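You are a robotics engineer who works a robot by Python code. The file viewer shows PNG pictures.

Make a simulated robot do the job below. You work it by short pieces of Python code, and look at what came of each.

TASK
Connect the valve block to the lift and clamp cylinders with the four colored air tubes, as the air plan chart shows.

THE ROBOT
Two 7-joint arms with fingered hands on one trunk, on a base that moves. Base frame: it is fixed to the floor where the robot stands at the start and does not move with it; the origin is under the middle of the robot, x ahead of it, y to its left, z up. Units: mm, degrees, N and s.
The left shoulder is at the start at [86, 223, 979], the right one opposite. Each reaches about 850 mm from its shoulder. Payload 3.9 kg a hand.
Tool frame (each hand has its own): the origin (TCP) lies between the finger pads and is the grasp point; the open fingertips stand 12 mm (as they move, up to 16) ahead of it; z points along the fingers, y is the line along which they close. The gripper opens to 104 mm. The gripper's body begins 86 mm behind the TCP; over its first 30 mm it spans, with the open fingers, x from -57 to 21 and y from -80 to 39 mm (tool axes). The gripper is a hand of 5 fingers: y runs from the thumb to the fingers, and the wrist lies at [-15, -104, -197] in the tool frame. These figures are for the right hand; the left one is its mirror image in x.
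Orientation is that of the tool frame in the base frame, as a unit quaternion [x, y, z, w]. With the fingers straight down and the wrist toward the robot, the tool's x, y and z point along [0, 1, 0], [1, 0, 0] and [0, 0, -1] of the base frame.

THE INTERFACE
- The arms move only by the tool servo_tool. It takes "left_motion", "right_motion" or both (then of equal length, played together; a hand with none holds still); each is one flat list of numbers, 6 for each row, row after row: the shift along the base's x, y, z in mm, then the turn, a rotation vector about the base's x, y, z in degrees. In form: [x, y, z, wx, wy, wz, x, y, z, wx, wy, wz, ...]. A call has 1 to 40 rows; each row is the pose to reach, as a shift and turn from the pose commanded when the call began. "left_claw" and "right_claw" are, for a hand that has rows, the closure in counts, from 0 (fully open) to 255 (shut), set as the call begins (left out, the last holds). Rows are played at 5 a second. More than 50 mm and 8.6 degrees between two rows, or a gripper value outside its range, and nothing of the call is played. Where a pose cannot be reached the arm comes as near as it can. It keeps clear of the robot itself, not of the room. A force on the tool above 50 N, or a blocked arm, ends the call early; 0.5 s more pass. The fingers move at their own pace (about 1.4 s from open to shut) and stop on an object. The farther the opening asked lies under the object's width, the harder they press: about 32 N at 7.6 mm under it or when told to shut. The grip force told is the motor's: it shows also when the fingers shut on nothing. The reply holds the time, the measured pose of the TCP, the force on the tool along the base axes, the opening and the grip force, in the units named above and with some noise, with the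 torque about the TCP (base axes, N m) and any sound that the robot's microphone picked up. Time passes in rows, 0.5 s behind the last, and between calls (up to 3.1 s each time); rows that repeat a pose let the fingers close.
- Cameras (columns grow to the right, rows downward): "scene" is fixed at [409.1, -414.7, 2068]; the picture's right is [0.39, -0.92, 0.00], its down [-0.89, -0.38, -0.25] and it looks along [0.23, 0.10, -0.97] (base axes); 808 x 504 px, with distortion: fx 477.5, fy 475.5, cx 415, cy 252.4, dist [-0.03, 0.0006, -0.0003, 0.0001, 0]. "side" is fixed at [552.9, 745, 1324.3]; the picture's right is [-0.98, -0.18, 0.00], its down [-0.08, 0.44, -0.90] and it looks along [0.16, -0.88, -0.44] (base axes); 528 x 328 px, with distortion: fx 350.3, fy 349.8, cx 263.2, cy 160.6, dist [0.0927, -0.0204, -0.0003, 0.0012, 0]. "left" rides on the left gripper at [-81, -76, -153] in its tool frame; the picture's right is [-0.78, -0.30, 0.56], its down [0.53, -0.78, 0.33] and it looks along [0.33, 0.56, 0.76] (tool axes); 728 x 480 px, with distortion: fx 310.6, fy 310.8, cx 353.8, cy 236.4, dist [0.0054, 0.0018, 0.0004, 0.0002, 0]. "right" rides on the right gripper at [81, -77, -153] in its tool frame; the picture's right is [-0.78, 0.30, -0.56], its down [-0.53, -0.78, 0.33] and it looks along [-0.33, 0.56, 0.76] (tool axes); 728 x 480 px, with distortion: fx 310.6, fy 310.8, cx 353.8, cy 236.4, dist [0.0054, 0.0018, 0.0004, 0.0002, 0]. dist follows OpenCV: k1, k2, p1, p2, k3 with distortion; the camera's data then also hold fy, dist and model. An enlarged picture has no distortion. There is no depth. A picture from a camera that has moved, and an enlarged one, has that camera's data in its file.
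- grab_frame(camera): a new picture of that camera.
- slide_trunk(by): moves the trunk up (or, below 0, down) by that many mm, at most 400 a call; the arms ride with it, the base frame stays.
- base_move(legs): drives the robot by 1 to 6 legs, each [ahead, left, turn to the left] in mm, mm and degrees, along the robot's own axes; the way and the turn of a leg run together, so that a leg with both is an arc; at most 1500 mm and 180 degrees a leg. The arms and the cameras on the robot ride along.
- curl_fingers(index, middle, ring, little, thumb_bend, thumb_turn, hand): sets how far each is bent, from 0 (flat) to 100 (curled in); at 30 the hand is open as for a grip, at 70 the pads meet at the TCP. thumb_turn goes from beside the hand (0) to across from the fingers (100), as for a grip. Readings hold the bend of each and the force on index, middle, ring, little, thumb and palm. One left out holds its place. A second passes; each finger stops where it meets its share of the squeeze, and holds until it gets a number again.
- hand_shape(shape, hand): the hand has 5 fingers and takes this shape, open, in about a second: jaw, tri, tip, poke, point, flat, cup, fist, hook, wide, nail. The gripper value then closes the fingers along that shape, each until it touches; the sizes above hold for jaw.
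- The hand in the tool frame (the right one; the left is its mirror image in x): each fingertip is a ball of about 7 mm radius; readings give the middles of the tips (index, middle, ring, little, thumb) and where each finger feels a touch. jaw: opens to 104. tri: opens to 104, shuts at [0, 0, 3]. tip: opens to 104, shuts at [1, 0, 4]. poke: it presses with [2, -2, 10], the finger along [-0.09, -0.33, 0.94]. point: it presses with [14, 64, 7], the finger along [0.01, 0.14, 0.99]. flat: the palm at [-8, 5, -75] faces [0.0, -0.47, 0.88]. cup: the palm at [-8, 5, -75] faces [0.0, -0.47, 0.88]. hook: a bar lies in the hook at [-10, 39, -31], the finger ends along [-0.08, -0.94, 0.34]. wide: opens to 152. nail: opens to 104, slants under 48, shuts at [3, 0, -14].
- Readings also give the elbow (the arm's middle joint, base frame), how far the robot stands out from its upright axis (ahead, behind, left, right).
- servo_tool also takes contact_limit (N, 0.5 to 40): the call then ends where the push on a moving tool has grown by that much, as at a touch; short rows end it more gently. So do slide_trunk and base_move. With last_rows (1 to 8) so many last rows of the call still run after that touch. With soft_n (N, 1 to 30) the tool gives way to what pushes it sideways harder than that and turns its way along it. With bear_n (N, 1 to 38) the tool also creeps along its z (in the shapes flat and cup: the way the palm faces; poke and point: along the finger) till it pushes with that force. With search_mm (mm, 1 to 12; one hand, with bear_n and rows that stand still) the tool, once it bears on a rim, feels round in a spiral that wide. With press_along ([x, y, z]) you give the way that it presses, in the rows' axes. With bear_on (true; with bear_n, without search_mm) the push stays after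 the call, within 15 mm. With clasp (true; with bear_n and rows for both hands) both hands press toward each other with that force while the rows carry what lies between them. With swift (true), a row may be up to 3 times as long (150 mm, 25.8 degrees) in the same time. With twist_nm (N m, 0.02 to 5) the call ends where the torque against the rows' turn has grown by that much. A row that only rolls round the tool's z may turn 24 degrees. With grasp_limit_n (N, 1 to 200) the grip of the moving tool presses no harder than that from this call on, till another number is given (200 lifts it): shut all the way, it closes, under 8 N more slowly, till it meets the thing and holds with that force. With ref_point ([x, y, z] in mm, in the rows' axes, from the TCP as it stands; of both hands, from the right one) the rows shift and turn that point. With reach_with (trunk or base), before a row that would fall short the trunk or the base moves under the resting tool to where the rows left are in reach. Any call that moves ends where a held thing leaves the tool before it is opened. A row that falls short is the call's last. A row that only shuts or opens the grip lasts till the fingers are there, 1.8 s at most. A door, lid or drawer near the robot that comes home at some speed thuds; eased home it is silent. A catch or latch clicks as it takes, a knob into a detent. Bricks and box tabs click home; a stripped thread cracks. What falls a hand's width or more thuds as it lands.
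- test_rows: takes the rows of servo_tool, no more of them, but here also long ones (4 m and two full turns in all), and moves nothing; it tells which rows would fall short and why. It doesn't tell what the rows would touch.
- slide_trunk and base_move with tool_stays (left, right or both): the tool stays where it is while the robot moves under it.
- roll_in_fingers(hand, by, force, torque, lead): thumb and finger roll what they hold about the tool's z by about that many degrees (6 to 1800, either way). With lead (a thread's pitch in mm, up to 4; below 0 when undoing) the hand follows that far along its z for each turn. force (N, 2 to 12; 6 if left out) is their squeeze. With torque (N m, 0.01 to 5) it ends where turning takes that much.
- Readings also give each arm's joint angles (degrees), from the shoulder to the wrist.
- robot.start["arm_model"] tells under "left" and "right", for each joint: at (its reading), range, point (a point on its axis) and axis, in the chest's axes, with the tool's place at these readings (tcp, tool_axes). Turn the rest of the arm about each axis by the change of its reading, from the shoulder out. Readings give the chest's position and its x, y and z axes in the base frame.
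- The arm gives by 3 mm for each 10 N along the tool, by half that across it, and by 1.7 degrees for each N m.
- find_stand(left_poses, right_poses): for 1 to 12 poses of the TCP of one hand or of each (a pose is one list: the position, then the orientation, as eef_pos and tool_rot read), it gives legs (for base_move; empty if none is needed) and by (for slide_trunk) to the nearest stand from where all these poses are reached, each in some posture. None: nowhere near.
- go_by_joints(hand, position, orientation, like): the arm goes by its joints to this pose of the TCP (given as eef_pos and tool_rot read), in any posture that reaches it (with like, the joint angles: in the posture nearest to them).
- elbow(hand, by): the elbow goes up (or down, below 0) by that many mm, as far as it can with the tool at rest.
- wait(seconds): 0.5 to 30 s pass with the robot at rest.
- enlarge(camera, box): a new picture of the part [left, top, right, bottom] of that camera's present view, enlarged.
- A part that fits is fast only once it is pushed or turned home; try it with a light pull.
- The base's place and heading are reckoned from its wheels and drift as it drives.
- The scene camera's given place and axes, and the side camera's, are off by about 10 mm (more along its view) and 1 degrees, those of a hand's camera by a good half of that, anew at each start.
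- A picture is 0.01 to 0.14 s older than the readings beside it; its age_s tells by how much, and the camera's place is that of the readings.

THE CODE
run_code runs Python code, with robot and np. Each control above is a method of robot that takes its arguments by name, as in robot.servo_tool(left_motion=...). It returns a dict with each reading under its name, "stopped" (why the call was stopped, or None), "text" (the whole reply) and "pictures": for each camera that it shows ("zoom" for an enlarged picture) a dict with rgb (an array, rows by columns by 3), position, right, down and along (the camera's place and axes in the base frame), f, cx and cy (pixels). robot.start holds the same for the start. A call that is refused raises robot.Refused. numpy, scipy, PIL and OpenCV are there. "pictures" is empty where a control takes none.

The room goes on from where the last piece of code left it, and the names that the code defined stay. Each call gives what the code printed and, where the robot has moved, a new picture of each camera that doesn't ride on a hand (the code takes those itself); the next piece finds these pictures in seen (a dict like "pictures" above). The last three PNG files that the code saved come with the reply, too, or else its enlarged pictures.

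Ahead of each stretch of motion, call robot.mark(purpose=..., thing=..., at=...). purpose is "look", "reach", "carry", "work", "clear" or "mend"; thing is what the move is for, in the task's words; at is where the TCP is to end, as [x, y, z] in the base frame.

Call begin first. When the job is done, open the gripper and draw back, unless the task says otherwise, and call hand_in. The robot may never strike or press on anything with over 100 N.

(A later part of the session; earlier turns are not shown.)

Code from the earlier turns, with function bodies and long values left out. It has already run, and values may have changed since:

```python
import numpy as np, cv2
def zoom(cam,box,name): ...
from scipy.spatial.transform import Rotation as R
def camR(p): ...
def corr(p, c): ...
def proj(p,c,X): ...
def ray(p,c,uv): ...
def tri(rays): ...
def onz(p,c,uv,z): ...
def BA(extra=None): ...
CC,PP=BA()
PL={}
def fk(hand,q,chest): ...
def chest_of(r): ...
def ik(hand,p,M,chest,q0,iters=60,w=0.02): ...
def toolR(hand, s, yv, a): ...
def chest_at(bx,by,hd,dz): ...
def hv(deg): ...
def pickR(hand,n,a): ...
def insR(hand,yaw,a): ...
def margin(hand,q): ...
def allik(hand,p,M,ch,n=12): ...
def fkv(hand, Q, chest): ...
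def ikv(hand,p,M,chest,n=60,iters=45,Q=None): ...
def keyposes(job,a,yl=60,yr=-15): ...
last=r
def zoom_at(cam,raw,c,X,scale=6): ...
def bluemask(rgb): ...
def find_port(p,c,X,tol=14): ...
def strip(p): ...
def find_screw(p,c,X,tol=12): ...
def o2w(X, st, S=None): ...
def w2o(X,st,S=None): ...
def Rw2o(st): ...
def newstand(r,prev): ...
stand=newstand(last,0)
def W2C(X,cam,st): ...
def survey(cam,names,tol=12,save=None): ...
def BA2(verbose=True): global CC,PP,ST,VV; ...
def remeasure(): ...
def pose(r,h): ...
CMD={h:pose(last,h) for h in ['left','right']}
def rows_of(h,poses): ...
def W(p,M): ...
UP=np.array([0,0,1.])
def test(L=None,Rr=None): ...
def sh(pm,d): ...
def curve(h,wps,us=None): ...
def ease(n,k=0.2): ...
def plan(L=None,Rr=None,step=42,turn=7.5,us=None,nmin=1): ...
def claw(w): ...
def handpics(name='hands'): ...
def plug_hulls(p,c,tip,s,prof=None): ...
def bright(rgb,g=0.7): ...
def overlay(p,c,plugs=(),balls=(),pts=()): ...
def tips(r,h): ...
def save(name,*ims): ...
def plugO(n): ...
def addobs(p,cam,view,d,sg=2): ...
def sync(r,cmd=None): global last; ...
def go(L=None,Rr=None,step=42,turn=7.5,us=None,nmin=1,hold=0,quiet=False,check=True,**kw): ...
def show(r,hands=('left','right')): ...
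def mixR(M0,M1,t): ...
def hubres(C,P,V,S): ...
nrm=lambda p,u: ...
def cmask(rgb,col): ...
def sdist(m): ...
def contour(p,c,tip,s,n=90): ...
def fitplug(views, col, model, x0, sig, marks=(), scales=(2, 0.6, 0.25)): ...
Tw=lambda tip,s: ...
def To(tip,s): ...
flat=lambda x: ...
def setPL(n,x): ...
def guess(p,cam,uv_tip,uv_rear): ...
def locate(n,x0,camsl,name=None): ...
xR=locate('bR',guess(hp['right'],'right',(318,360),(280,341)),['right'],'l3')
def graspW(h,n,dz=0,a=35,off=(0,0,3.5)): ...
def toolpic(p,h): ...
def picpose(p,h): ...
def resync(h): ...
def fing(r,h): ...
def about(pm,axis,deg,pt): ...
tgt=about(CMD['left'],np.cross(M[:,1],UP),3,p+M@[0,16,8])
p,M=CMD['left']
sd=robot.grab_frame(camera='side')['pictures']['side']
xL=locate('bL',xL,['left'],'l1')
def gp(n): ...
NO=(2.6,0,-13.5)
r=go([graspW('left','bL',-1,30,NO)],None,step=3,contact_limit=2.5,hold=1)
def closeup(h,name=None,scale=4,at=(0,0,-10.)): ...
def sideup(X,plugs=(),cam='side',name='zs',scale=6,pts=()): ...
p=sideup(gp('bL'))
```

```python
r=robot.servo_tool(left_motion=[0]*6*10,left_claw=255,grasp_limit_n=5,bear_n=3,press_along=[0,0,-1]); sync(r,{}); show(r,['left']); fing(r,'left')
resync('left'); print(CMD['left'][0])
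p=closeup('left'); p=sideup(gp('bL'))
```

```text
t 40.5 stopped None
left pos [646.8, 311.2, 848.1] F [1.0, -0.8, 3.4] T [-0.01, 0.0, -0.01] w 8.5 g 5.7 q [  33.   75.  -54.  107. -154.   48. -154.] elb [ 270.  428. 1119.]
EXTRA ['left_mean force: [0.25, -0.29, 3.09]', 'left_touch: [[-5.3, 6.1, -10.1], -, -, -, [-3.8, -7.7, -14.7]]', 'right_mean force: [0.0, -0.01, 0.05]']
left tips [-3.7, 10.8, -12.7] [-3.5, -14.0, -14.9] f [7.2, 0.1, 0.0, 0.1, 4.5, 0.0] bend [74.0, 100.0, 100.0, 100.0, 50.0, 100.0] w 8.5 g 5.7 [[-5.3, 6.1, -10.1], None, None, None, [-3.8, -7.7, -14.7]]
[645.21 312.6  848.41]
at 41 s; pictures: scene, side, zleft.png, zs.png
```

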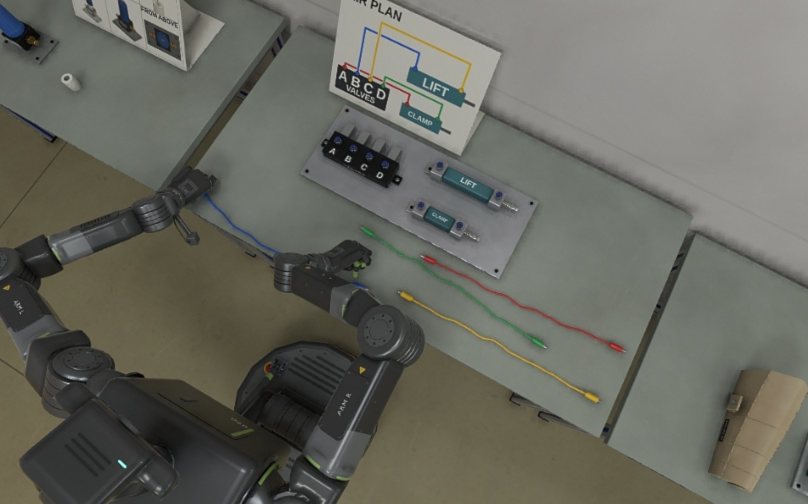

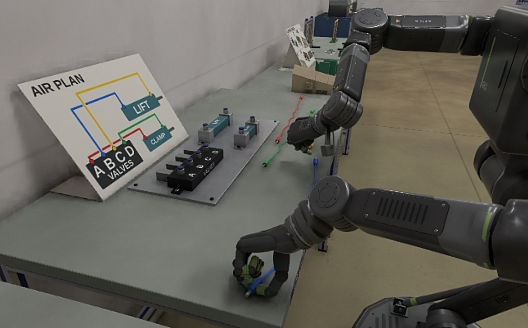

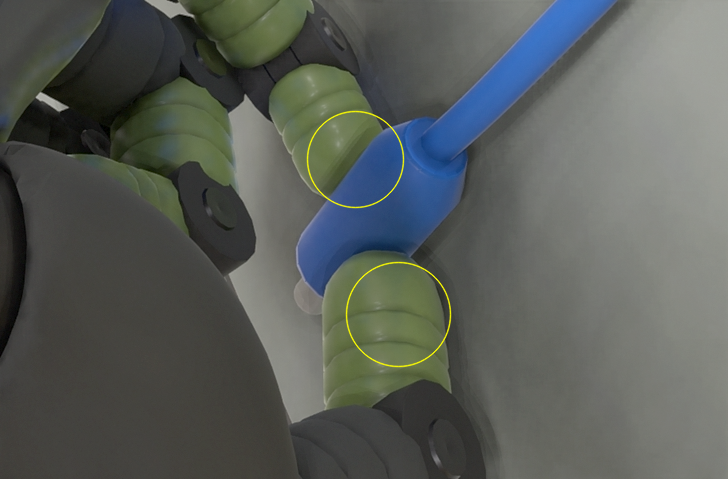

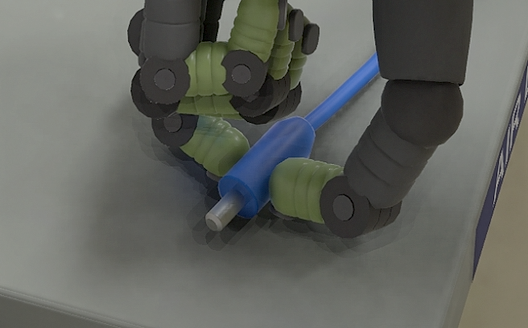

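```python
p,M=CMD['left']
r=go([(p+[0,-3,16],M)],None,step=8,hold=3); fing(r,'left')
p=closeup('left'); p=sideup(gp('bL'))
```

```text
t 41.8 stopped None
left pos [648.1, 309.8, 861.6] F [0.2, 0.1, -0.8] T [0.03, -0.02, 0.01] w 8.6 g 3.1 q [  34.   75.  -53.  108. -152.   50. -155.] elb [ 270.  428. 1122.]
EXTRA ['left_mean force: [-0.22, -0.67, -0.25]', 'left_touch: [[-3.5, 6.2, -13.2], -, -, -, [-4.3, -7.5, -12.9]]', 'right_mean force: [0.08, 0.29, -0.34]']
left tips [-2.5, 11.4, -13.0] [-3.5, -14.0, -14.9] f [3.4, 0.0, 0.1, 0.0, 3.5, 0.0] bend [74.0, 97.0, 99.0, 100.0, 50.0, 100.0] w 8.6 g 3.1 [[-3.5, 6.2, -13.2], None, None, None, [-4.3, -7.5, -12.9]]
at 42 s; pictures: scene, side, zleft.png, zs.png
```

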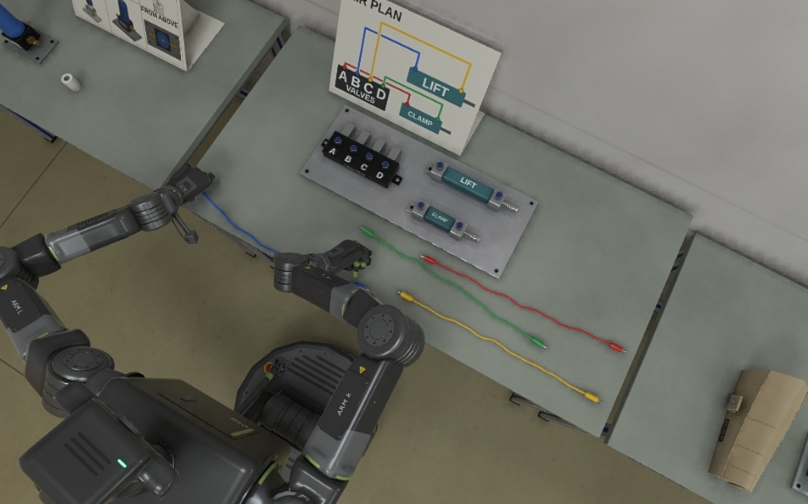

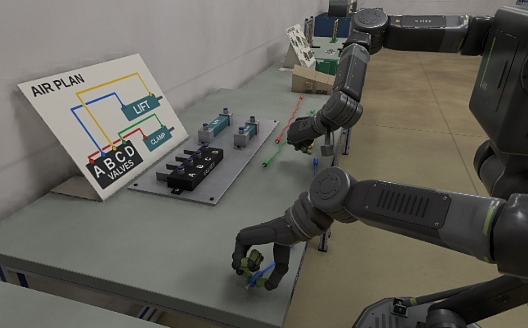

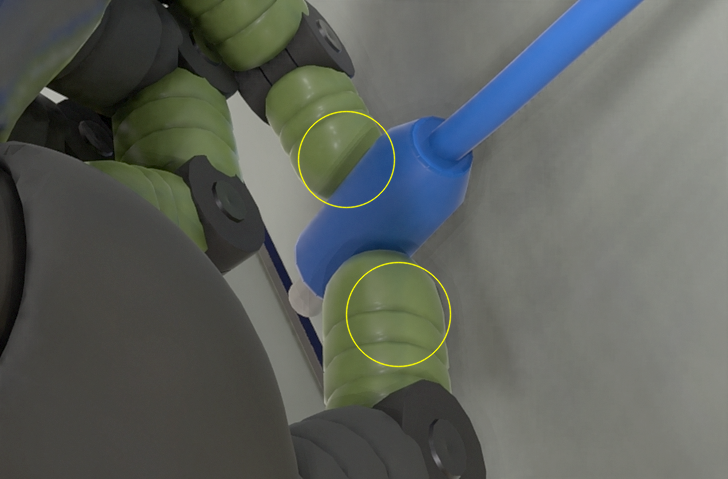

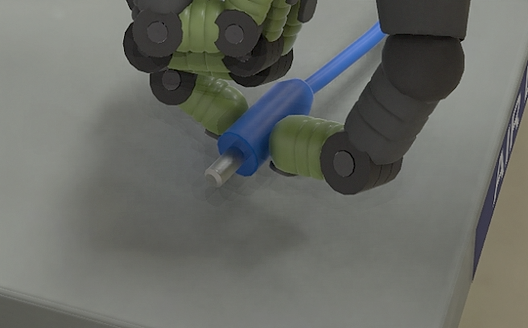

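```python
def inhand_model(h):
    sg=-1 if h=='right' else 1
    def m(x):  # x: grip point (3, tool), tilt a, yaw b ; grip point is 25 mm behind the stem tip
        a_,b_=np.radians(x[3:5]); s=np.array([sg*np.cos(a_)*np.cos(b_),np.sin(b_),np.sin(a_)*np.cos(b_)])
        return np.array(x[:3])+25*s,s
    return m
IH={}
def inhand(h,col,x0=None,name=None,extra=(),sig=(1.5,1.5,1.5,8,5),marks=()):
    raw=robot.grab_frame(camera=h)['pictures'][h]
    p=toolpic(zoom_at(h,toolpic(raw,h),CC[h],np.array([0,0,-10.]),scale=4),h)
    if x0 is None: x0=[3.5*(1 if h=='right' else -1),-0.7,-13,30,0]
    m=inhand_model(h); x,q=fitplug([(p,CC[h],Tw)]+list(extra),col,m,x0,sig,marks=marks,scales=(1.5,.5,.2))
    IH[h]=x; print(h,'in hand',x,q); save(name or 'z'+h,overlay(p,CC[h],[m(x)])); return p
p0=inhand('left','b',name='z0')
r=robot.servo_tool(left_motion=[0]*6*8,left_claw=255,grasp_limit_n=10); sync(r,{}); show(r,['left']); fing(r,'left')
p1=inhand('left','b')
p=sideup(gp('bL'))
```

```text
left in hand [ -4.68   0.57 -13.33  26.47  -0.39] [0.76]
t 43.5 stopped None
left pos [648.2, 309.7, 861.5] F [0.4, 0.4, -0.6] T [0.04, 0.02, 0.04] w 8.8 g 4.7 q [  34.   75.  -53.  108. -152.   50. -155.] elb [ 270.  428. 1122.]
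EXTRA ['left_mean force: [-0.11, 0.03, -0.03]', 'left_touch: [[-3.2, 5.1, -11.5], -, -, -, [-3.8, -9.0, -13.3]]', 'right_mean force: [0.02, 0.03, 0.07]']
left tips [-3.9, 10.8, -13.4] [-3.5, -14.0, -14.9] f [3.9, 0.0, 0.0, 0.1, 3.9, 0.0] bend [74.0, 99.0, 100.0, 100.0, 50.0, 100.0] w 8.8 g 4.7 [[-3.2, 5.1, -11.5], None, None, None, [-3.8, -9.0, -13.3]]
left in hand [ -4.91   0.5  -13.22  26.62  -0.39] [0.74]
at 44 s; pictures: scene, side, z0.png, zleft.png, zs.png
```

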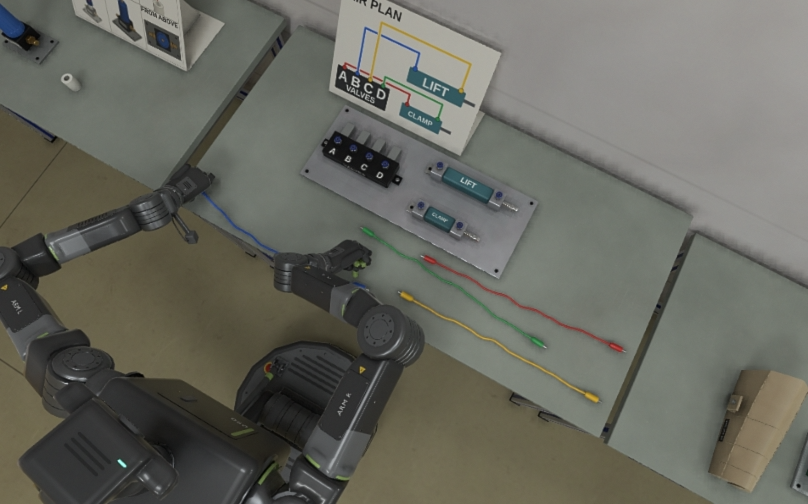

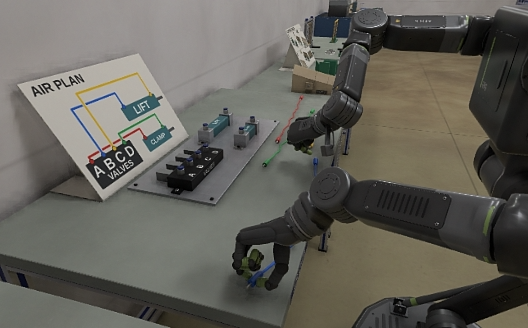

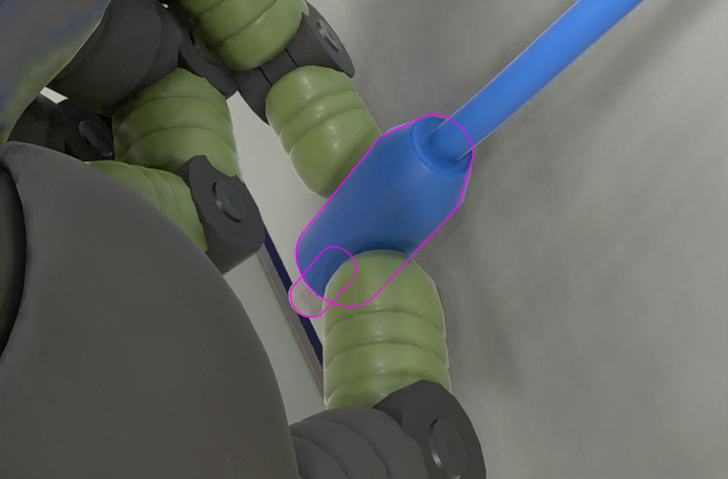

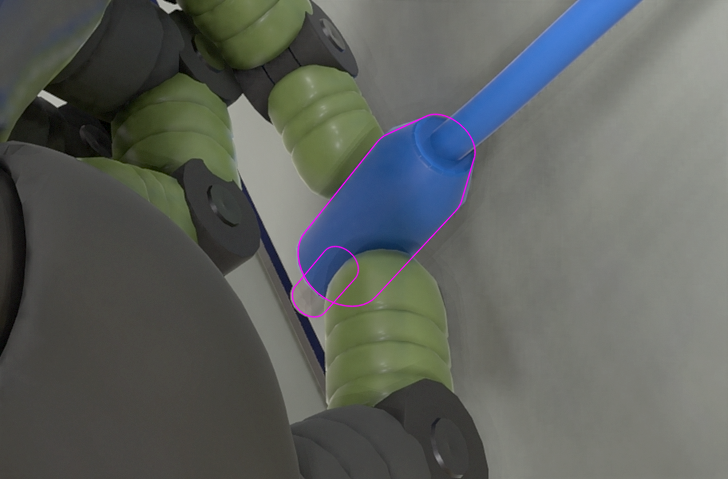

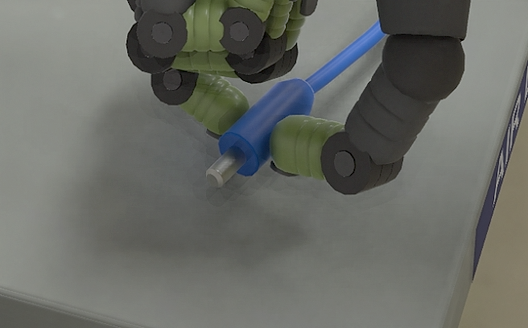

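```python
robot.mark(purpose='mend',thing='blue tube, right end',at=w2o(gp('bR'),stand).round().tolist())
resync('right'); xR=locate('bR',xR,['right'],'l1')
r=robot.hand_shape(shape='nail',hand='right'); sync(r,{})
r=go(None,[graspW('right','bR',22,33,NO)],step=9,nmin=7,right_claw=claw(26)); fing(r,'right')
resync('right'); xR=locate('bR',xR,['right'],'l1')
r=go(None,[graspW('right','bR',6,33,NO)],step=10,quiet=True)
r=go(None,[graspW('right','bR',-2,33,NO)],step=3,contact_limit=2.5); fing(r,'right')
print(picpose(robot.grab_frame(camera='right')['pictures']['right'],'right')[0],graspW('right','bR',0,33,NO)[0])
p=closeup('right'); fing(r,'left')
```

```text
bR [ 565.53 -206.31  -89.67] -> [ 566.98 -205.48  -88.37] [0.93]
t 46.5 stopped None
right pos [563.8, -210.8, 871.9] F [0.8, 0.2, -0.1] T [0.01, 0.0, -0.01] w 26.0 g 0.1 q [  93.    8. -121.  106.   47.  -94.   90.] elb [ 455. -383. 1201.]
EXTRA ['left_touch: [[-2.9, 5.3, -12.3], -, -, -, [-4.1, -8.3, -13.4]]']
right tips [2.0, 18.0, -14.0] [1.9, -20.4, -15.5] f [0.0, 0.0, 0.1, 0.1, 0.0, 0.1] bend [72.0, 93.0, 95.0, 97.0, 50.0, 100.0] w 26.0 g 0.1 None
bR [ 566.98 -205.48  -88.37] -> [ 566.72 -207.21  -88.18] [0.94]
t 49.0 stopped stopped in row 4 (right hand): the force on the tool changed by as much as was asked; the commanded pose now lies on the row's line, as far along as the tool got
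right pos [563.6, -209.7, 847.5] F [-0.5, -0.3, 0.9] T [0.01, 0.03, 0.02] w 26.5 g 0.1 q [  89.    8. -121.  104.   42.  -94.   89.] elb [ 456. -383. 1175.]
EXTRA ['left_touch: [[-2.9, 4.3, -10.9], -, -, -, [-3.8, -8.4, -13.8]]', 'right_touch: [-, -, -, -, [7.9, -16.3, -8.4]]']
right tips [1.5, 20.1, -14.1] [1.9, -20.4, -15.5] f [0.1, 0.0, 0.1, 0.1, 0.5, 0.0] bend [71.0, 93.0, 95.0, 96.0, 50.0, 100.0] w 26.5 g 0.1 [None, None, None, None, [7.9, -16.3, -8.4]]
[ 563.86 -209.1   845.46] [ 564.65 -211.07  847.29]
left tips [-3.4, 10.6, -14.6] [-3.5, -14.0, -14.9] f [4.7, 0.1, 0.0, 0.0, 4.8, 0.1] bend [74.0, 99.0, 100.0, 100.0, 50.0, 100.0] w 8.9 g 4.5 [[-2.9, 4.3, -10.9], None, None, None, [-3.8, -8.4, -13.8]]
at 49 s; pictures: scene, side, l1.png, zright.png
```

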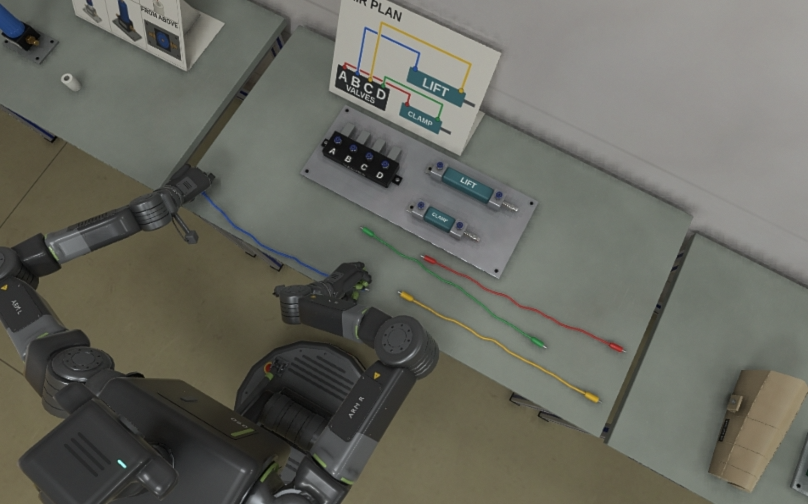

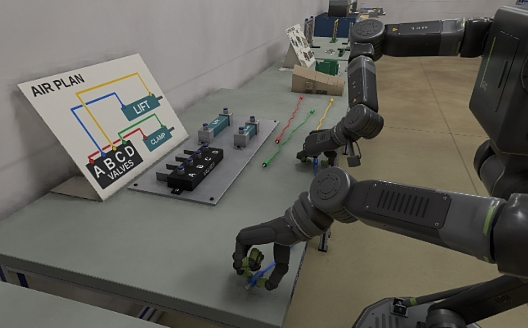

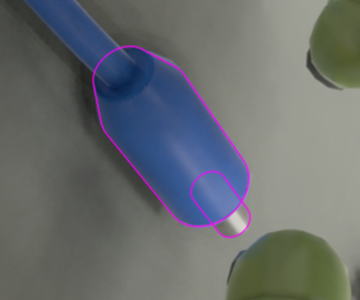

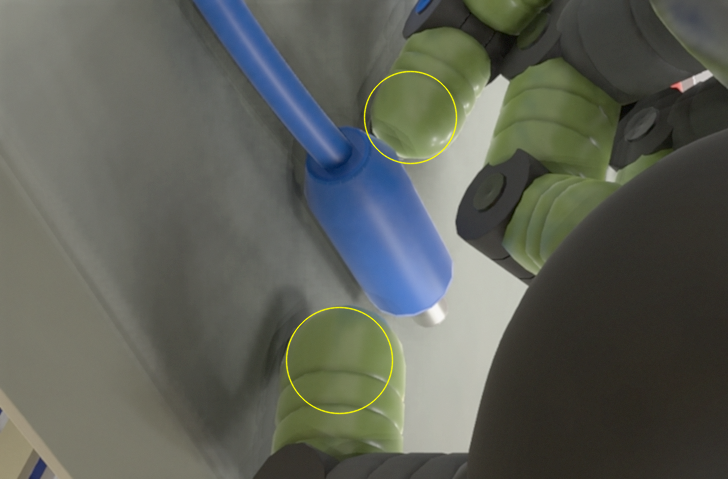

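```python
r=robot.servo_tool(right_motion=[0]*6*8,right_claw=255,grasp_limit_n=5,bear_n=3,press_along=[0,0,-1]); sync(r,{}); show(r,['right']); fing(r,'right')
resync('right'); p,M=CMD['right']
r=go(None,[(p+[2,3,16],M)],step=8,hold=1); fing(r,'right'); fing(r,'left')
p=inhand('right','b'); p=inhand('left','b')
```

```text
t 51.5 stopped None
right pos [564.6, -209.2, 847.5] F [0.9, 0.3, 4.2] T [0.05, -0.03, -0.03] w 9.6 g 5.2 q [  89.    8. -120.  104.   42.  -94.   89.] elb [ 453. -384. 1171.]
EXTRA ['left_mean force: [0.06, 0.03, -0.22]', 'left_touch: [[-4.1, 4.7, -12.2], -, -, -, [-3.8, -7.9, -14.2]]', 'right_mean force: [0.69, -0.65, 3.63]', 'right_touch: [[4.4, 6.4, -10.7], -, -, -, [3.7, -8.6, -13.5]]']
right tips [3.9, 11.6, -14.3] [2.4, -14.1, -15.0] f [7.5, 0.0, 0.1, 0.0, 4.4, 0.0] bend [74.0, 99.0, 100.0, 100.0, 50.0, 100.0] w 9.6 g 5.2 [[4.4, 6.4, -10.7], None, None, None, [3.7, -8.6, -13.5]]
t 52.5 stopped None
right pos [564.5, -207.1, 863.3] F [-0.2, -0.6, -0.5] T [0.01, 0.02, -0.01] w 9.2 g 3.2 q [  90.    8. -119.  105.   44.  -95.   88.] elb [ 454. -385. 1180.]
EXTRA ['left_touch: [[-4.5, 5.0, -12.1], -, -, -, [-3.8, -8.7, -13.0]]', 'right_touch: [[3.8, 6.0, -12.8], -, -, -, [2.9, -8.6, -13.7]]']
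right tips [2.8, 10.3, -13.1] [2.4, -14.1, -15.0] f [3.1, 0.1, 0.0, 0.1, 2.9, 0.0] bend [74.0, 97.0, 99.0, 100.0, 50.0, 100.0] w 9.2 g 3.2 [[3.8, 6.0, -12.8], None, None, None, [2.9, -8.6, -13.7]]
left tips [-3.4, 10.6, -14.6] [-3.5, -14.0, -14.9] f [4.4, 0.0, 0.0, 0.0, 4.6, 0.0] bend [75.0, 99.0, 100.0, 100.0, 50.0, 100.0] w 8.9 g 4.8 [[-4.5, 5.0, -12.1], None, None, None, [-3.8, -8.7, -13.0]]
right in hand [  1.27  -1.26 -13.38  30.74  -0.9 ] [0.69]
left in hand [ -5.02   0.29 -13.07  25.01   0.73] [0.76]
at 53 s; pictures: scene, side, zright.png, zleft.png
```

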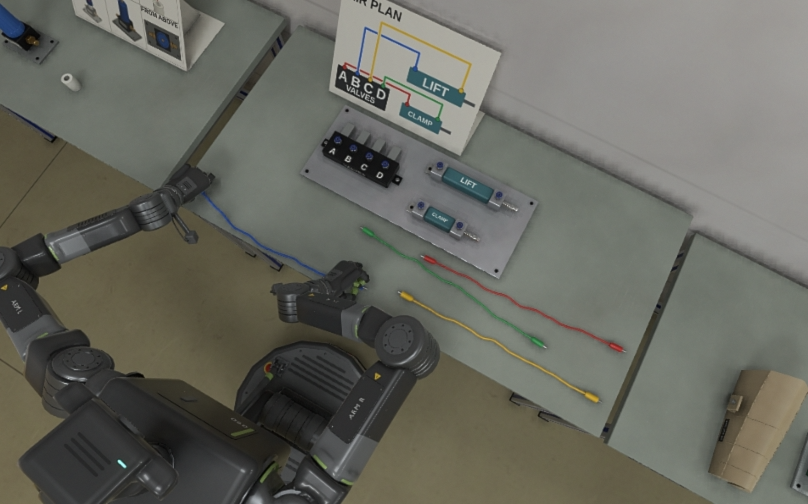

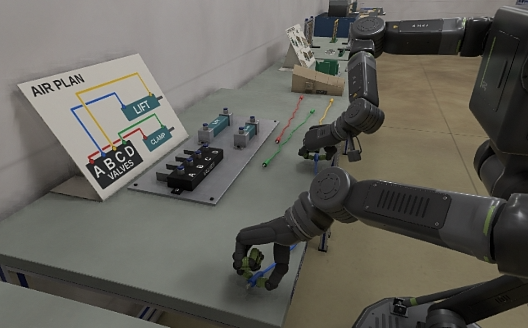

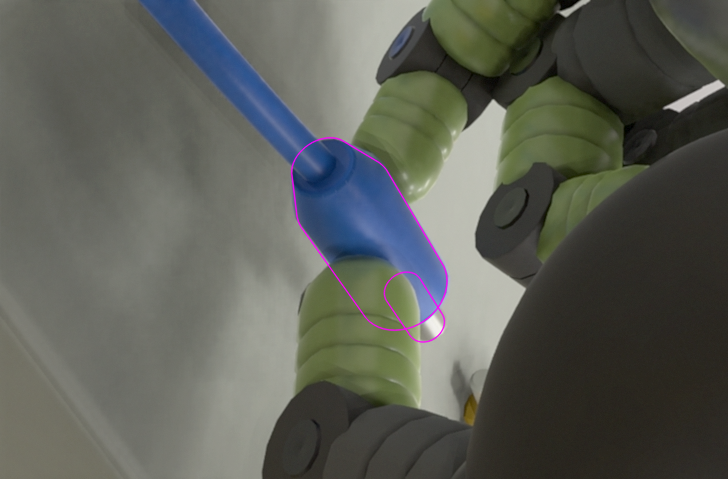

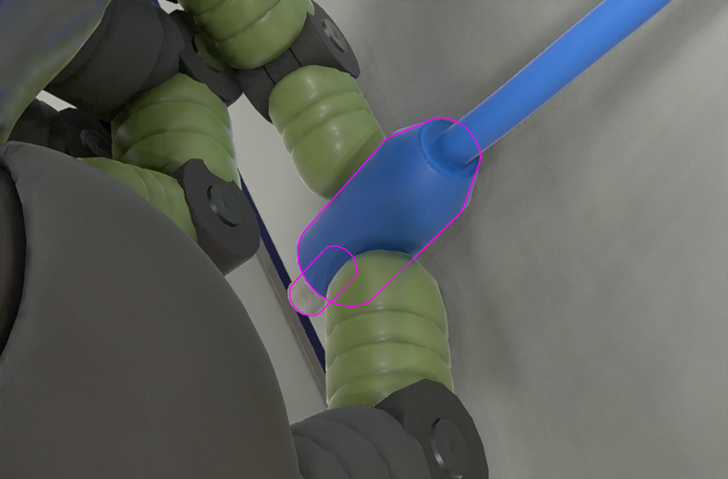

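```python
robot.mark(purpose='carry',thing='blue tube to valve port B and the lift cylinder rear port',at=[895,-43,925])
ML=W([0,0,0],insR('left',60,27))[1]; MR=W([0,0,0],insR('right',-15,30))[1]
pl,Ml=CMD['left']; pr,Mr=CMD['right']
L=[(np.array([690,200,930.]),mixR(Ml,ML,.4))]
Rr=[(np.array([640,-215,930.]),mixR(Mr,MR,.4))]
r=go(L,Rr,step=25,turn=5.5,left_claw=255,right_claw=255,grasp_limit_n=12); fing(r,'left'); fing(r,'right')
p=inhand('right','b'); p=inhand('left','b')
```

```text
t 55.0 stopped None
left pos [692.8, 198.9, 927.6] F [0.6, -0.2, -0.3] T [0.01, -0.03, 0.01] w 8.4 g 5.3 q [  32.   65.  -41.  113. -157.   57. -113.] elb [ 296.  401. 1074.]
right pos [640.6, -215.4, 930.1] F [0.0, -0.7, -0.5] T [-0.01, 0.01, -0.02] w 8.2 g 5.3 q [  91.   32. -104.  108.   44.  -67.   90.] elb [ 403. -506. 1192.]
EXTRA ['left_touch: [[-2.3, 4.7, -11.4], -, -, -, [-3.6, -8.4, -12.3]]', 'right_touch: [[3.1, 4.9, -12.5], -, -, -, [2.9, -8.3, -13.7]]']
left tips [-3.4, 10.6, -14.6] [-3.5, -14.0, -14.9] f [4.2, 0.0, 0.0, 0.0, 4.6, 0.1] bend [75.0, 100.0, 100.0, 100.0, 50.0, 100.0] w 8.4 g 5.3 [[-2.3, 4.7, -11.4], None, None, None, [-3.6, -8.4, -12.3]]
right tips [4.3, 10.0, -12.6] [2.4, -14.1, -15.0] f [4.5, 0.0, 0.0, 0.0, 4.5, 0.1] bend [74.0, 100.0, 100.0, 100.0, 50.0, 100.0] w 8.2 g 5.3 [[3.1, 4.9, -12.5], None, None, None, [2.9, -8.3, -13.7]]
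right in hand [  1.53  -1.81 -13.28  26.37   1.35] [0.69]
left in hand [ -5.02  -0.02 -12.83  21.27   3.01] [0.76]
at 55 s; pictures: scene, side, zright.png, zleft.png
```

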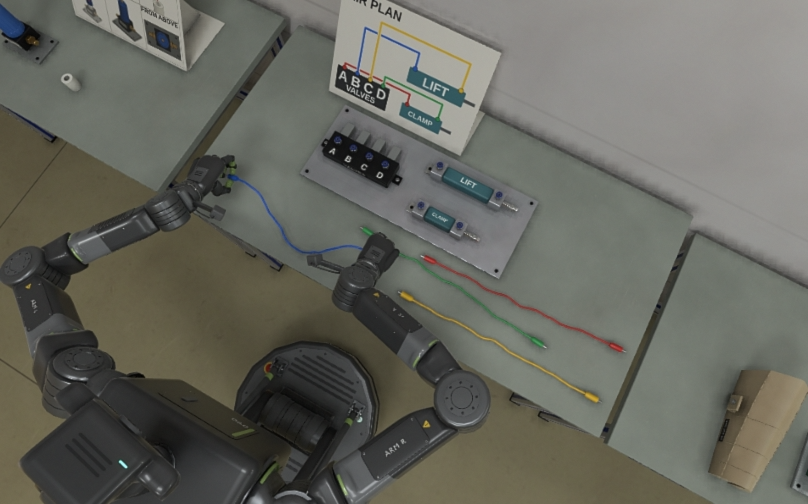

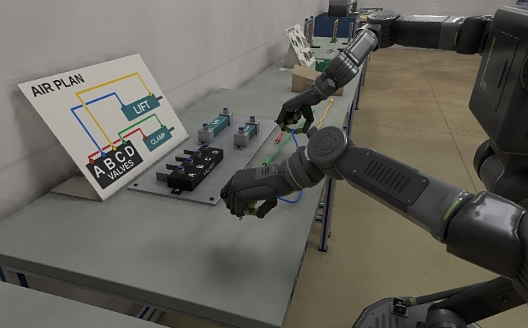

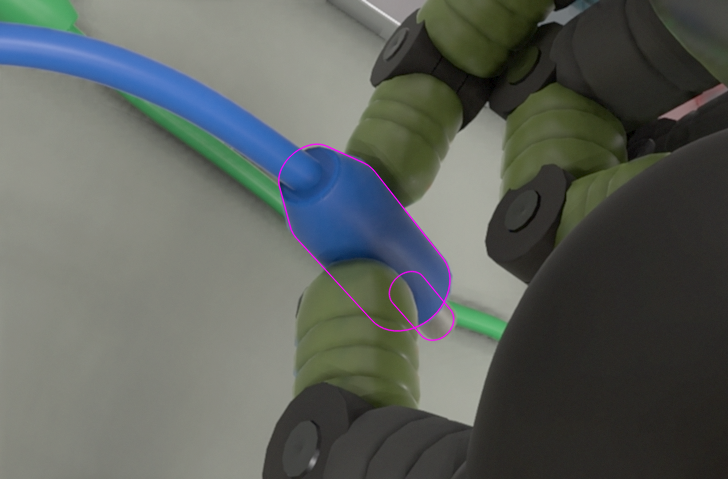

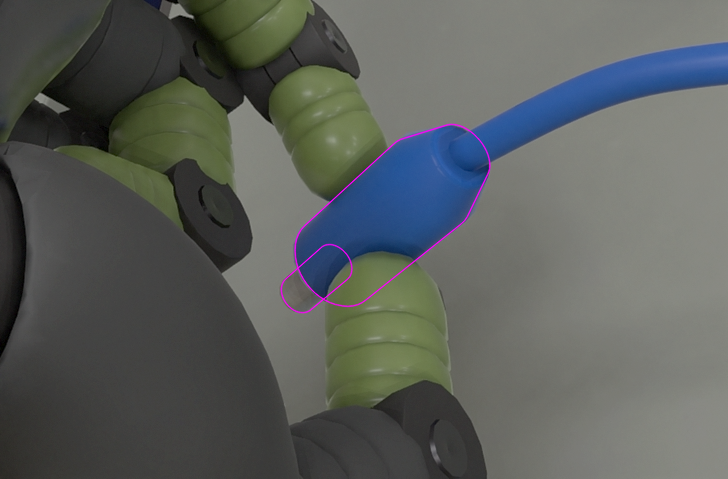

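```python
def insW(h,port,yaw,a,dz=0,dxy=(0,0),g=None):
    # tool pose that puts the stem tip dz above the port's mouth, with the plug taken as upright at tilt a
    M=insR(h,yaw,a); g=np.array(IH[h][:3]) if g is None else g
    return W(PP[port]+[dxy[0],dxy[1],25+dz]-M@g,M)
for d in [[70,-10,0],[100,-10,0],[100,-50,0],[120,-50,0]]:
  for yl in [50,65,80]:
    L=[sh(insW('left','B',yl,27,110,(-20,40)),d),sh(insW('left','B',yl,27,20),d),sh(insW('left','B',yl,27,-12),d),sh(insW('left','B',yl,27,-12),d)]
    Rr=[sh(insW('right','L1',-15,28,110,(20,-100)),d),sh(insW('right','L1',-15,28,70,(50,-70)),d),sh(insW('right','L1',-15,28,70,(50,-70)),d),sh(insW('right','L1',-15,28,-12),d)]
    print(d,yl,end=''); test(L,Rr)
cp,cR=chest_of(last)
for d in [[100,-10,0],[100,-50,0]]:
  for yl in [50,65,80]:
    sc,Q,pts=ikv('left',*insW('left','B',yl,27,-12),(cp+d,cR),n=80)
    k=[i for i in range(len(sc)) if Q[i,5]>0 and Q[i,4]<0][:1]+[i for i in range(len(sc)) if Q[i,5]<0][:1]
    print(d,yl,[(int(sc[i]),Q[i].round(),pts[i,3].round(),pts[i,5].round()) for i in k])
```

```text
[70, -10, 0] 50  left hand would fall short: row 1, 3, 4 (row 1: joint 5 at its end (1 is at the shoulder); short by 80.0 mm and 21.0 degrees; another posture of the arm reaches the last pose; with reach_with the robot looks for a place from which the rows are in reach) | right hand would fall short: row 1, 2, 3, 4 (row 1: the arm is stretched; short by 4.0 mm and 1.0 degrees; another posture of the arm reaches the last pose; with reach_with the robot looks for a place from which the rows are in reach)
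[70, -10, 0] 65  left hand would fall short: row 1 (row 1: joint 5 at its end (1 is at the shoulder); short by 164.0 mm and 48.0 degrees; another posture of the arm reaches the last pose; with reach_with the robot looks for a place from which the rows are in reach) | right hand would fall short: row 1, 2, 3, 4 (row 1: the arm is stretched; short by 3.0 mm and 1.0 degrees; another posture of the arm reaches the last pose; with reach_with the robot looks for a place from which the rows are in reach)
[70, -10, 0] 80  left hand would fall short: row 1 (row 1: joint 5 at its end (1 is at the shoulder); short by 198.0 mm and 66.0 degrees; another posture of the arm reaches the last pose; with reach_with the robot looks for a place from which the rows are in reach) | right hand would fall short: row 1, 2, 3, 4 (row 1: the arm is stretched; short by 4.0 mm and 1.0 degrees; another posture of the arm reaches the last pose; with reach_with the robot looks for a place from which the rows are in reach)
[100, -10, 0] 50  left hand would fall short: row 1, 2, 3, 4 (row 1: joint 5 at its end (1 is at the shoulder); short by 99.0 mm and 28.0 degrees; another posture of the arm reaches the last pose; with reach_with the robot looks for a place from which the rows are in reach)
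[100, -10, 0] 65  left hand would fall short: row 1 (row 1: joint 5 at its end (1 is at the shoulder); short by 165.0 mm and 51.0 degrees; another posture of the arm reaches the last pose; with reach_with the robot looks for a place from which the rows are in reach)
[100, -10, 0] 80  left hand would fall short: row 1 (row 1: joint 5 at its end (1 is at the shoulder); short by 188.0 mm and 67.0 degrees; another posture of the arm reaches the last pose; with reach_with the robot looks for a place from which the rows are in reach)
[100, -50, 0] 50  left hand would fall short: row 1, 2, 3, 4 (row 1: joint 5 at its end (1 is at the shoulder); short by 77.0 mm and 24.0 degrees; another posture of the arm reaches the last pose; with reach_with the robot looks for a place from which the rows are in reach)
[100, -50, 0] 65  left hand would fall short: row 1 (row 1: joint 5 at its end (1 is at the shoulder); short by 139.0 mm and 49.0 degrees; another posture of the arm reaches the last pose; with reach_with the robot looks for a place from which the rows are in reach)
[100, -50, 0] 80  left hand would fall short: row 1 (row 1: joint 5 at its end (1 is at the shoulder); short by 163.0 mm and 67.0 degrees; another posture of the arm reaches the last pose; with reach_with the robot looks for a place from which the rows are in reach)
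[120, -50, 0] 50  left hand would fall short: row 1, 2, 3, 4 (row 1: joint 5 at its end (1 is at the shoulder); short by 81.0 mm and 27.0 degrees; another posture of the arm reaches the last pose; with reach_with the robot looks for a place from which the rows are in reach)
[120, -50, 0] 65  left hand would fall short: row 1 (row 1: joint 5 at its end (1 is at the shoulder); short by 139.0 mm and 52.0 degrees; another posture of the arm reaches the last pose; with reach_with the robot looks for a place from which the rows are in reach)
[120, -50, 0] 80  left hand would fall short: row 1 (row 1: joint 5 at its end (1 is at the shoulder); short by 156.0 mm and 67.0 degrees; another posture of the arm reaches the last pose; with reach_with the robot looks for a place from which the rows are in reach)
[100, -10, 0] 50 [(-99, array([  97.,   18., -140.,   88., -164.,   61.,   27.]), array([ 599.,  177., 1208.]), array([691., -10., 988.])), (25, array([ 43.,  26., -56.,  88., -14., -58., 143.]), array([496., 221., 978.]), array([693., -10., 988.]))]
[100, -10, 0] 65 [(6, array([  93.,   13., -134.,   83., -158.,   74.,   23.]), array([ 604.,  144., 1192.]), array([691., -63., 988.])), (22, array([ 43.,  18., -56.,  83., -23., -74., 149.]), array([505., 175., 969.]), array([691., -63., 988.]))]
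[100, -10, 0] 80 [(17, array([  89.,    7., -130.,   74., -147.,   85.,   22.]), array([ 604.,  104., 1173.]), array([ 704., -114.,  988.])), (19, array([ 42.,   6., -49.,  74., -34., -84., 151.]), array([502., 110., 958.]), array([ 704., -114.,  988.]))]
[100, -50, 0] 50 [(-99, array([  93.,   29., -133.,   91., -164.,   60.,   20.]), array([ 583.,  192., 1186.]), array([688., -12., 989.])), (26, array([ 40.,  31., -52.,  90., -12., -54., 141.]), array([482., 208., 979.]), array([693., -10., 988.]))]
[100, -50, 0] 65 [(2, array([  94.,   19., -135.,   87., -161.,   72.,   24.]), array([ 599.,  138., 1196.]), array([691., -63., 988.])), (22, array([ 42.,  24., -55.,  87., -20., -72., 149.]), array([497., 169., 973.]), array([691., -63., 988.]))]
[100, -50, 0] 80 [(14, array([  91.,   12., -131.,   79., -149.,   84.,   23.]), array([ 604.,   98., 1180.]), array([ 704., -114.,  988.])), (19, array([ 43.,  14., -52.,  79., -28., -85., 153.]), array([505., 114., 965.]), array([ 704., -114.,  988.]))]
at 55 s; pictures: scene, side
```

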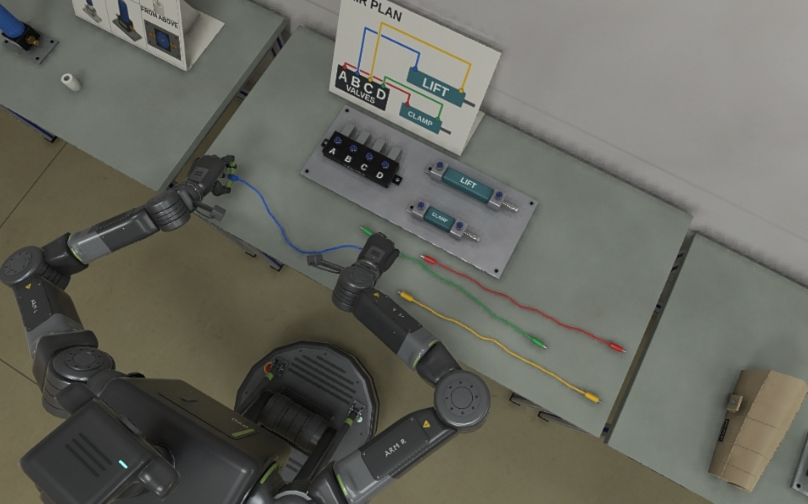

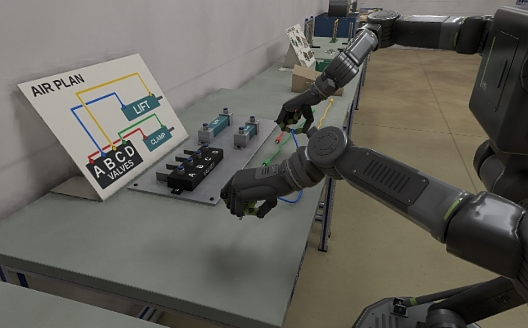

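```python
def selfmotion(hand,p,M,chest,q0,n=60,stepd=4):
    # walk along the arm's free motion, ignoring limits
    out=[]
    for sg in (1,-1):
        q=np.array(q0,float)[None]; prev=None
        for k in range(n):
            for it in range(25 if k==0 else 3):
                pp,MM,pts,axs=fkv(hand,q,chest)
                e=np.r_[(p-pp[0])/200,R.from_matrix(M@MM[0].T).as_rotvec()]
                J=np.vstack([np.cross(axs[0],pp[0]-pts[0]).T/200,axs[0].T])
                dq=np.linalg.pinv(J,1e-3)@e; dq*=min(1,.3/(np.abs(dq).max()+1e-9)); q=q+np.degrees(dq)
            if np.linalg.norm(e)<.02: out.append((sg*k,q[0].copy(),pts[0,3].copy(),margin(hand,q[0]).min()))
            nv=np.linalg.svd(J)[2][-1]
            if prev is None:
                nv=nv*np.sign(np.cross(axs[0,:3],pts[0,3]-pts[0,:3])[:,2]@nv[:3])*sg
            elif nv@prev<0: nv=-nv
            prev=nv; q=q+stepd*nv
    return sorted(out,key=lambda t:t[0])
o=selfmotion('left',*CMD['left'],chest_of(last),last['left_joint angles'],n=50,stepd=5)
for k,q,e,m in o[::6]: print(k,q.round(),e.round(),round(m))
print()
for yl in [70,80,90]:
  for dz in [110,-12]:
    o=selfmotion('left',*insW('left','B',yl,27,dz),(cp+[100,-20,0],cR),[89,7,-130,74,-147,85,22],n=25,stepd=4)
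    ok=[t for t in o if t[3]>3]; b=max(o,key=lambda t:t[3]); print(yl,dz,b[1].round(),b[2].round(),round(b[3]),'elbow z range',[round(t[2][2]) for t in (ok[0],ok[-1])] if ok else None)
```

```text
-49 [  72.  -35.   90.  114. -197.   72. -254.] [ 423.  -73. 1107.] -82
-43 [  56.  -33.   70.  114. -193.   76. -239.] [ 397.  -59. 1038.] -67
-37 [  41.  -25.   52.  114. -187.   79. -223.] [367. -22. 974.] -51
-31 [  29.  -14.   36.  114. -180.   80. -206.] [335.  41. 922.] -34
-25 [  21.    1.   22.  114. -173.   79. -187.] [305. 126. 895.] -15
-19 [  16.   18.   10.  114. -166.   75. -168.] [284. 220. 902.] -2
-13 [  15.   36.   -3.  114. -161.   70. -148.] [276. 307. 943.] 3
-7 [  19.   52.  -18.  114. -158.   64. -130.] [ 281.  371. 1007.] 6
-1 [  30.   64.  -37.  114. -157.   58. -115.] [ 294.  403. 1069.] 7
4 [  44.   69.  -55.  114. -157.   55. -106.] [ 303.  414. 1107.] 7
10 [  62.   72.  -77.  114. -158.   52.  -98.] [ 314.  418. 1141.] 6
16 [  81.   72.  -99.  114. -159.   50.  -91.] [ 324.  417. 1171.] 5
22 [  99.   70. -121.  114. -161.   48.  -83.] [ 335.  412. 1203.] 3
28 [ 115.   64. -142.  114. -164.   45.  -71.] [ 352.  399. 1243.] 0
34 [ 126.   54. -160.  114. -169.   42.  -53.] [ 375.  368. 1293.] -13
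40 [ 130.   41. -173.  114. -177.   40.  -32.] [ 402.  318. 1337.] -26
46 [ 131.   28. -184.  114. -186.   41.   -9.] [ 427.  254. 1366.] -37

70 110 [ 106.   18. -128.   93. -146.   80.   14.] [ 593.  158. 1268.] 18 elbow z range [1190, 1319]
70 -12 [  93.   11. -135.   82. -153.   76.   25.] [ 605.  122. 1195.] 11 elbow z range [1167, 1214]
80 110 [ 104.   13. -125.   86. -140.   89.   15.] [ 599.  130. 1256.] 22 elbow z range [1173, 1312]
80 -12 [  90.    8. -130.   75. -147.   84.   23.] [ 604.  103. 1175.] 17 elbow z range [1133, 1206]
90 110 [ 103.    7. -125.   78. -133.   95.   16.] [ 601.   96. 1250.] 20 elbow z range [1158, 1299]
90 -12 [  86.    4. -124.   66. -143.   91.   20.] [ 601.   79. 1154.] 21 elbow z range [1109, 1198]
at 55 s; pictures: none, as the robot has not moved
```

```python
r=robot.elbow(hand='left',by=115); sync(r,{}); show(r,['left']); fing(r,'left')
p=inhand('right','b'); p=inhand('left','b')
for d in [[100,-20,0],[110,-50,0]]:
  for yl in [75,85]:
    L=[sh(insW('left','B',yl,40,120,(-20,40)),d),sh(insW('left','B',yl,27,20),d),sh(insW('left','B',yl,27,-12),d),sh(insW('left','B',yl,27,-12),d)]
    Rr=[sh(insW('right','L1',-15,45,120,(20,-100)),d),sh(insW('right','L1',-15,45,70,(50,-70)),d),sh(insW('right','L1',-15,28,70,(50,-70)),d),sh(insW('right','L1',-15,28,-12),d)]
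    print(d,yl,end=''); test(L,Rr)
```

```text
t 57.2 stopped None
left pos [692.5, 199.2, 927.9] F [-0.8, -0.6, -0.3] T [0.04, 0.02, -0.02] w 8.4 g 4.9 q [  90.   71. -111.  113. -160.   48.  -86.] elb [ 329.  412. 1190.]
EXTRA ['left_touch: [[-3.0, 5.0, -11.2], -, -, -, [-3.4, -8.0, -13.0]]', 'right_touch: [[3.5, 5.4, -11.6], -, -, -, [3.1, -8.7, -14.9]]']
left tips [-2.9, 10.6, -14.4] [-3.5, -14.0, -14.9] f [4.4, 0.0, 0.0, 0.0, 4.6, 0.1] bend [75.0, 100.0, 100.0, 100.0, 50.0, 100.0] w 8.4 g 4.9 [[-3.0, 5.0, -11.2], None, None, None, [-3.4, -8.0, -13.0]]
right in hand [  1.51  -1.85 -13.32  26.33   1.7 ] [0.71]
left in hand [ -5.25   0.14 -12.89  19.85   0.86] [0.76]
[100, -20, 0] 75  every row is in reach
[100, -20, 0] 85  every row is in reach
[110, -50, 0] 75  every row is in reach
[110, -50, 0] 85  every row is in reach
at 57 s; pictures: scene, side, zright.png, zleft.png
```

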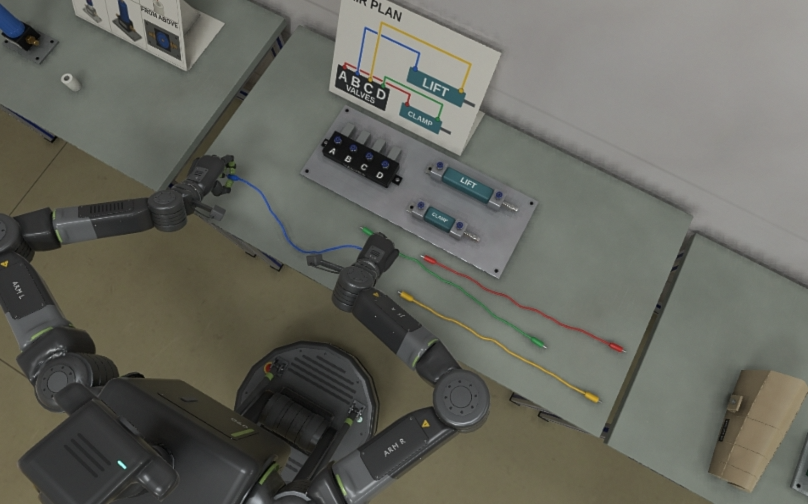

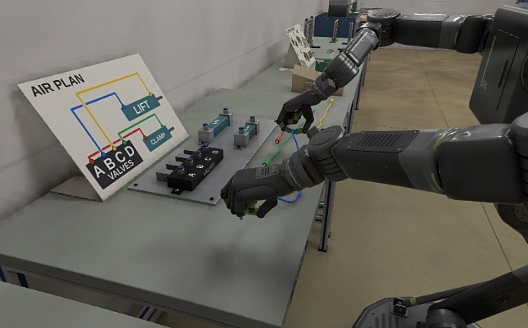

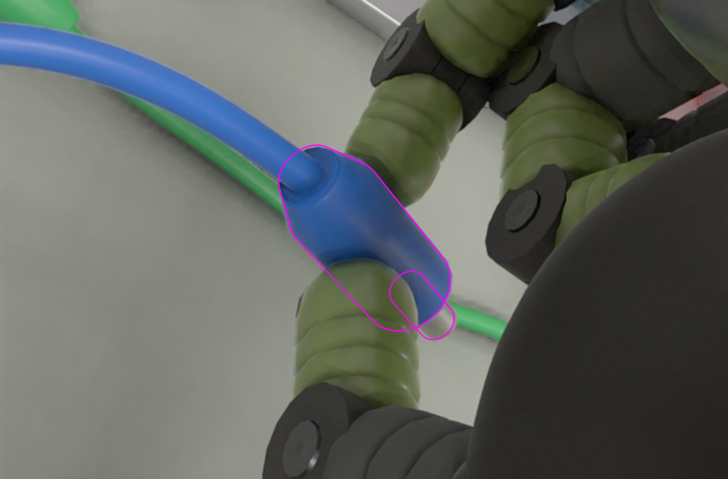

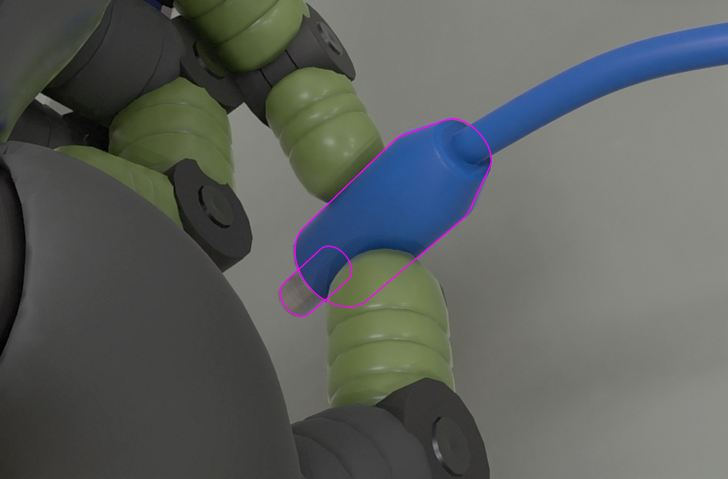

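```python
d=[100,-20,0]
robot.mark(purpose='carry',thing='blue tube to valve port B and the lift cylinder rear port',at=w2o(PP['B']+[0,0,15],stand).round().tolist())
pl,Ml=CMD['left']; pr,Mr=CMD['right']
tl=sh(insW('left','B',78,45,120,(-10,30)),d); tr=sh(insW('right','L1',-15,55,120,(25,-100)),d)
r=go([(np.array([715,130,1015.]),mixR(Ml,tl[1],.5)),tl],[(np.array([715,-265,1025.]),mixR(Mr,tr[1],.5)),tr],us=[0,.5,1],step=30,turn=6)
fing(r,'left'); fing(r,'right')
def drive(dx,dy,**kw):
    global stand
    hd=np.radians(last['robot x, y, heading'][2]); c,s_=np.cos(hd),np.sin(hd)
    r=robot.base_move(legs=[[round(c*dx+s_*dy,1),round(-s_*dx+c*dy,1),0]],**kw); sync(r); stand=newstand(r,stand); print('base',r['robot x, y, heading'],r['stopped']); return r
if not r['stopped']:
    r=drive(100,-20); show(r)
p=inhand('right','b'); p=inhand('left','b')
hp=handpics()
```

```text
t 61.4 stopped None
left pos [789.8, 7.7, 1039.8] F [-0.8, 0.8, -0.1] T [-0.02, -0.02, 0.03] w 8.4 g 4.8 q [  94.   25.  -97.   89. -142.   98.  -18.] elb [ 494.  208. 1202.]
right pos [859.4, -345.6, 1053.2] F [-1.3, -0.8, -0.2] T [0.01, 0.0, 0.0] w 7.9 g 5.2 q [ 90.  26. -82.  42.  96. -46.  33.] elb [ 422. -475. 1190.]
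EXTRA ['left_touch: [[-3.3, 4.7, -12.2], -, -, -, [-4.2, -7.9, -13.6]]', 'right_touch: [[2.8, 4.7, -12.1], -, -, -, [2.7, -8.0, -12.6]]']
left tips [-2.9, 10.6, -14.4] [-3.5, -14.0, -14.9] f [4.6, 0.1, 0.1, 0.0, 4.6, 0.1] bend [75.0, 100.0, 100.0, 100.0, 50.0, 100.0] w 8.4 g 4.8 [[-3.3, 4.7, -12.2], None, None, None, [-4.2, -7.9, -13.6]]
right tips [3.4, 9.7, -14.0] [3.3, -14.0, -15.5] f [5.6, 0.0, 0.0, 0.0, 5.6, 0.0] bend [74.0, 100.0, 100.0, 100.0, 50.0, 100.0] w 7.9 g 5.2 [[2.8, 4.7, -12.1], None, None, None, [2.7, -8.0, -12.6]]
base [235.2, -119.2, -5.8] None
t 63.3 stopped None
left pos [889.1, -13.6, 1040.4] F [-0.4, -0.2, -0.3] T [0.04, 0.01, 0.0] w 8.4 g 5.6 q [  94.   25.  -97.   89. -142.   98.  -18.] elb [ 594.  193. 1205.]
right pos [957.9, -366.5, 1053.6] F [0.2, -0.6, -0.5] T [-0.03, 0.0, 0.0] w 8.0 g 5.2 q [ 90.  26. -82.  42.  96. -46.  33.] elb [ 522. -496. 1189.]
EXTRA ['left_touch: [[-2.7, 5.0, -12.1], -, -, -, [-3.6, -8.7, -13.2]]', 'right_touch: [[2.8, 4.5, -10.9], -, -, -, [3.3, -8.5, -13.7]]']
right in hand [  2.27  -1.09 -12.53  28.08   3.36] [0.63]
left in hand [ -5.35   0.24 -12.78  17.48  -0.55] [0.76]
at 64 s; pictures: scene, side, zright.png, zleft.png, hands.png
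```

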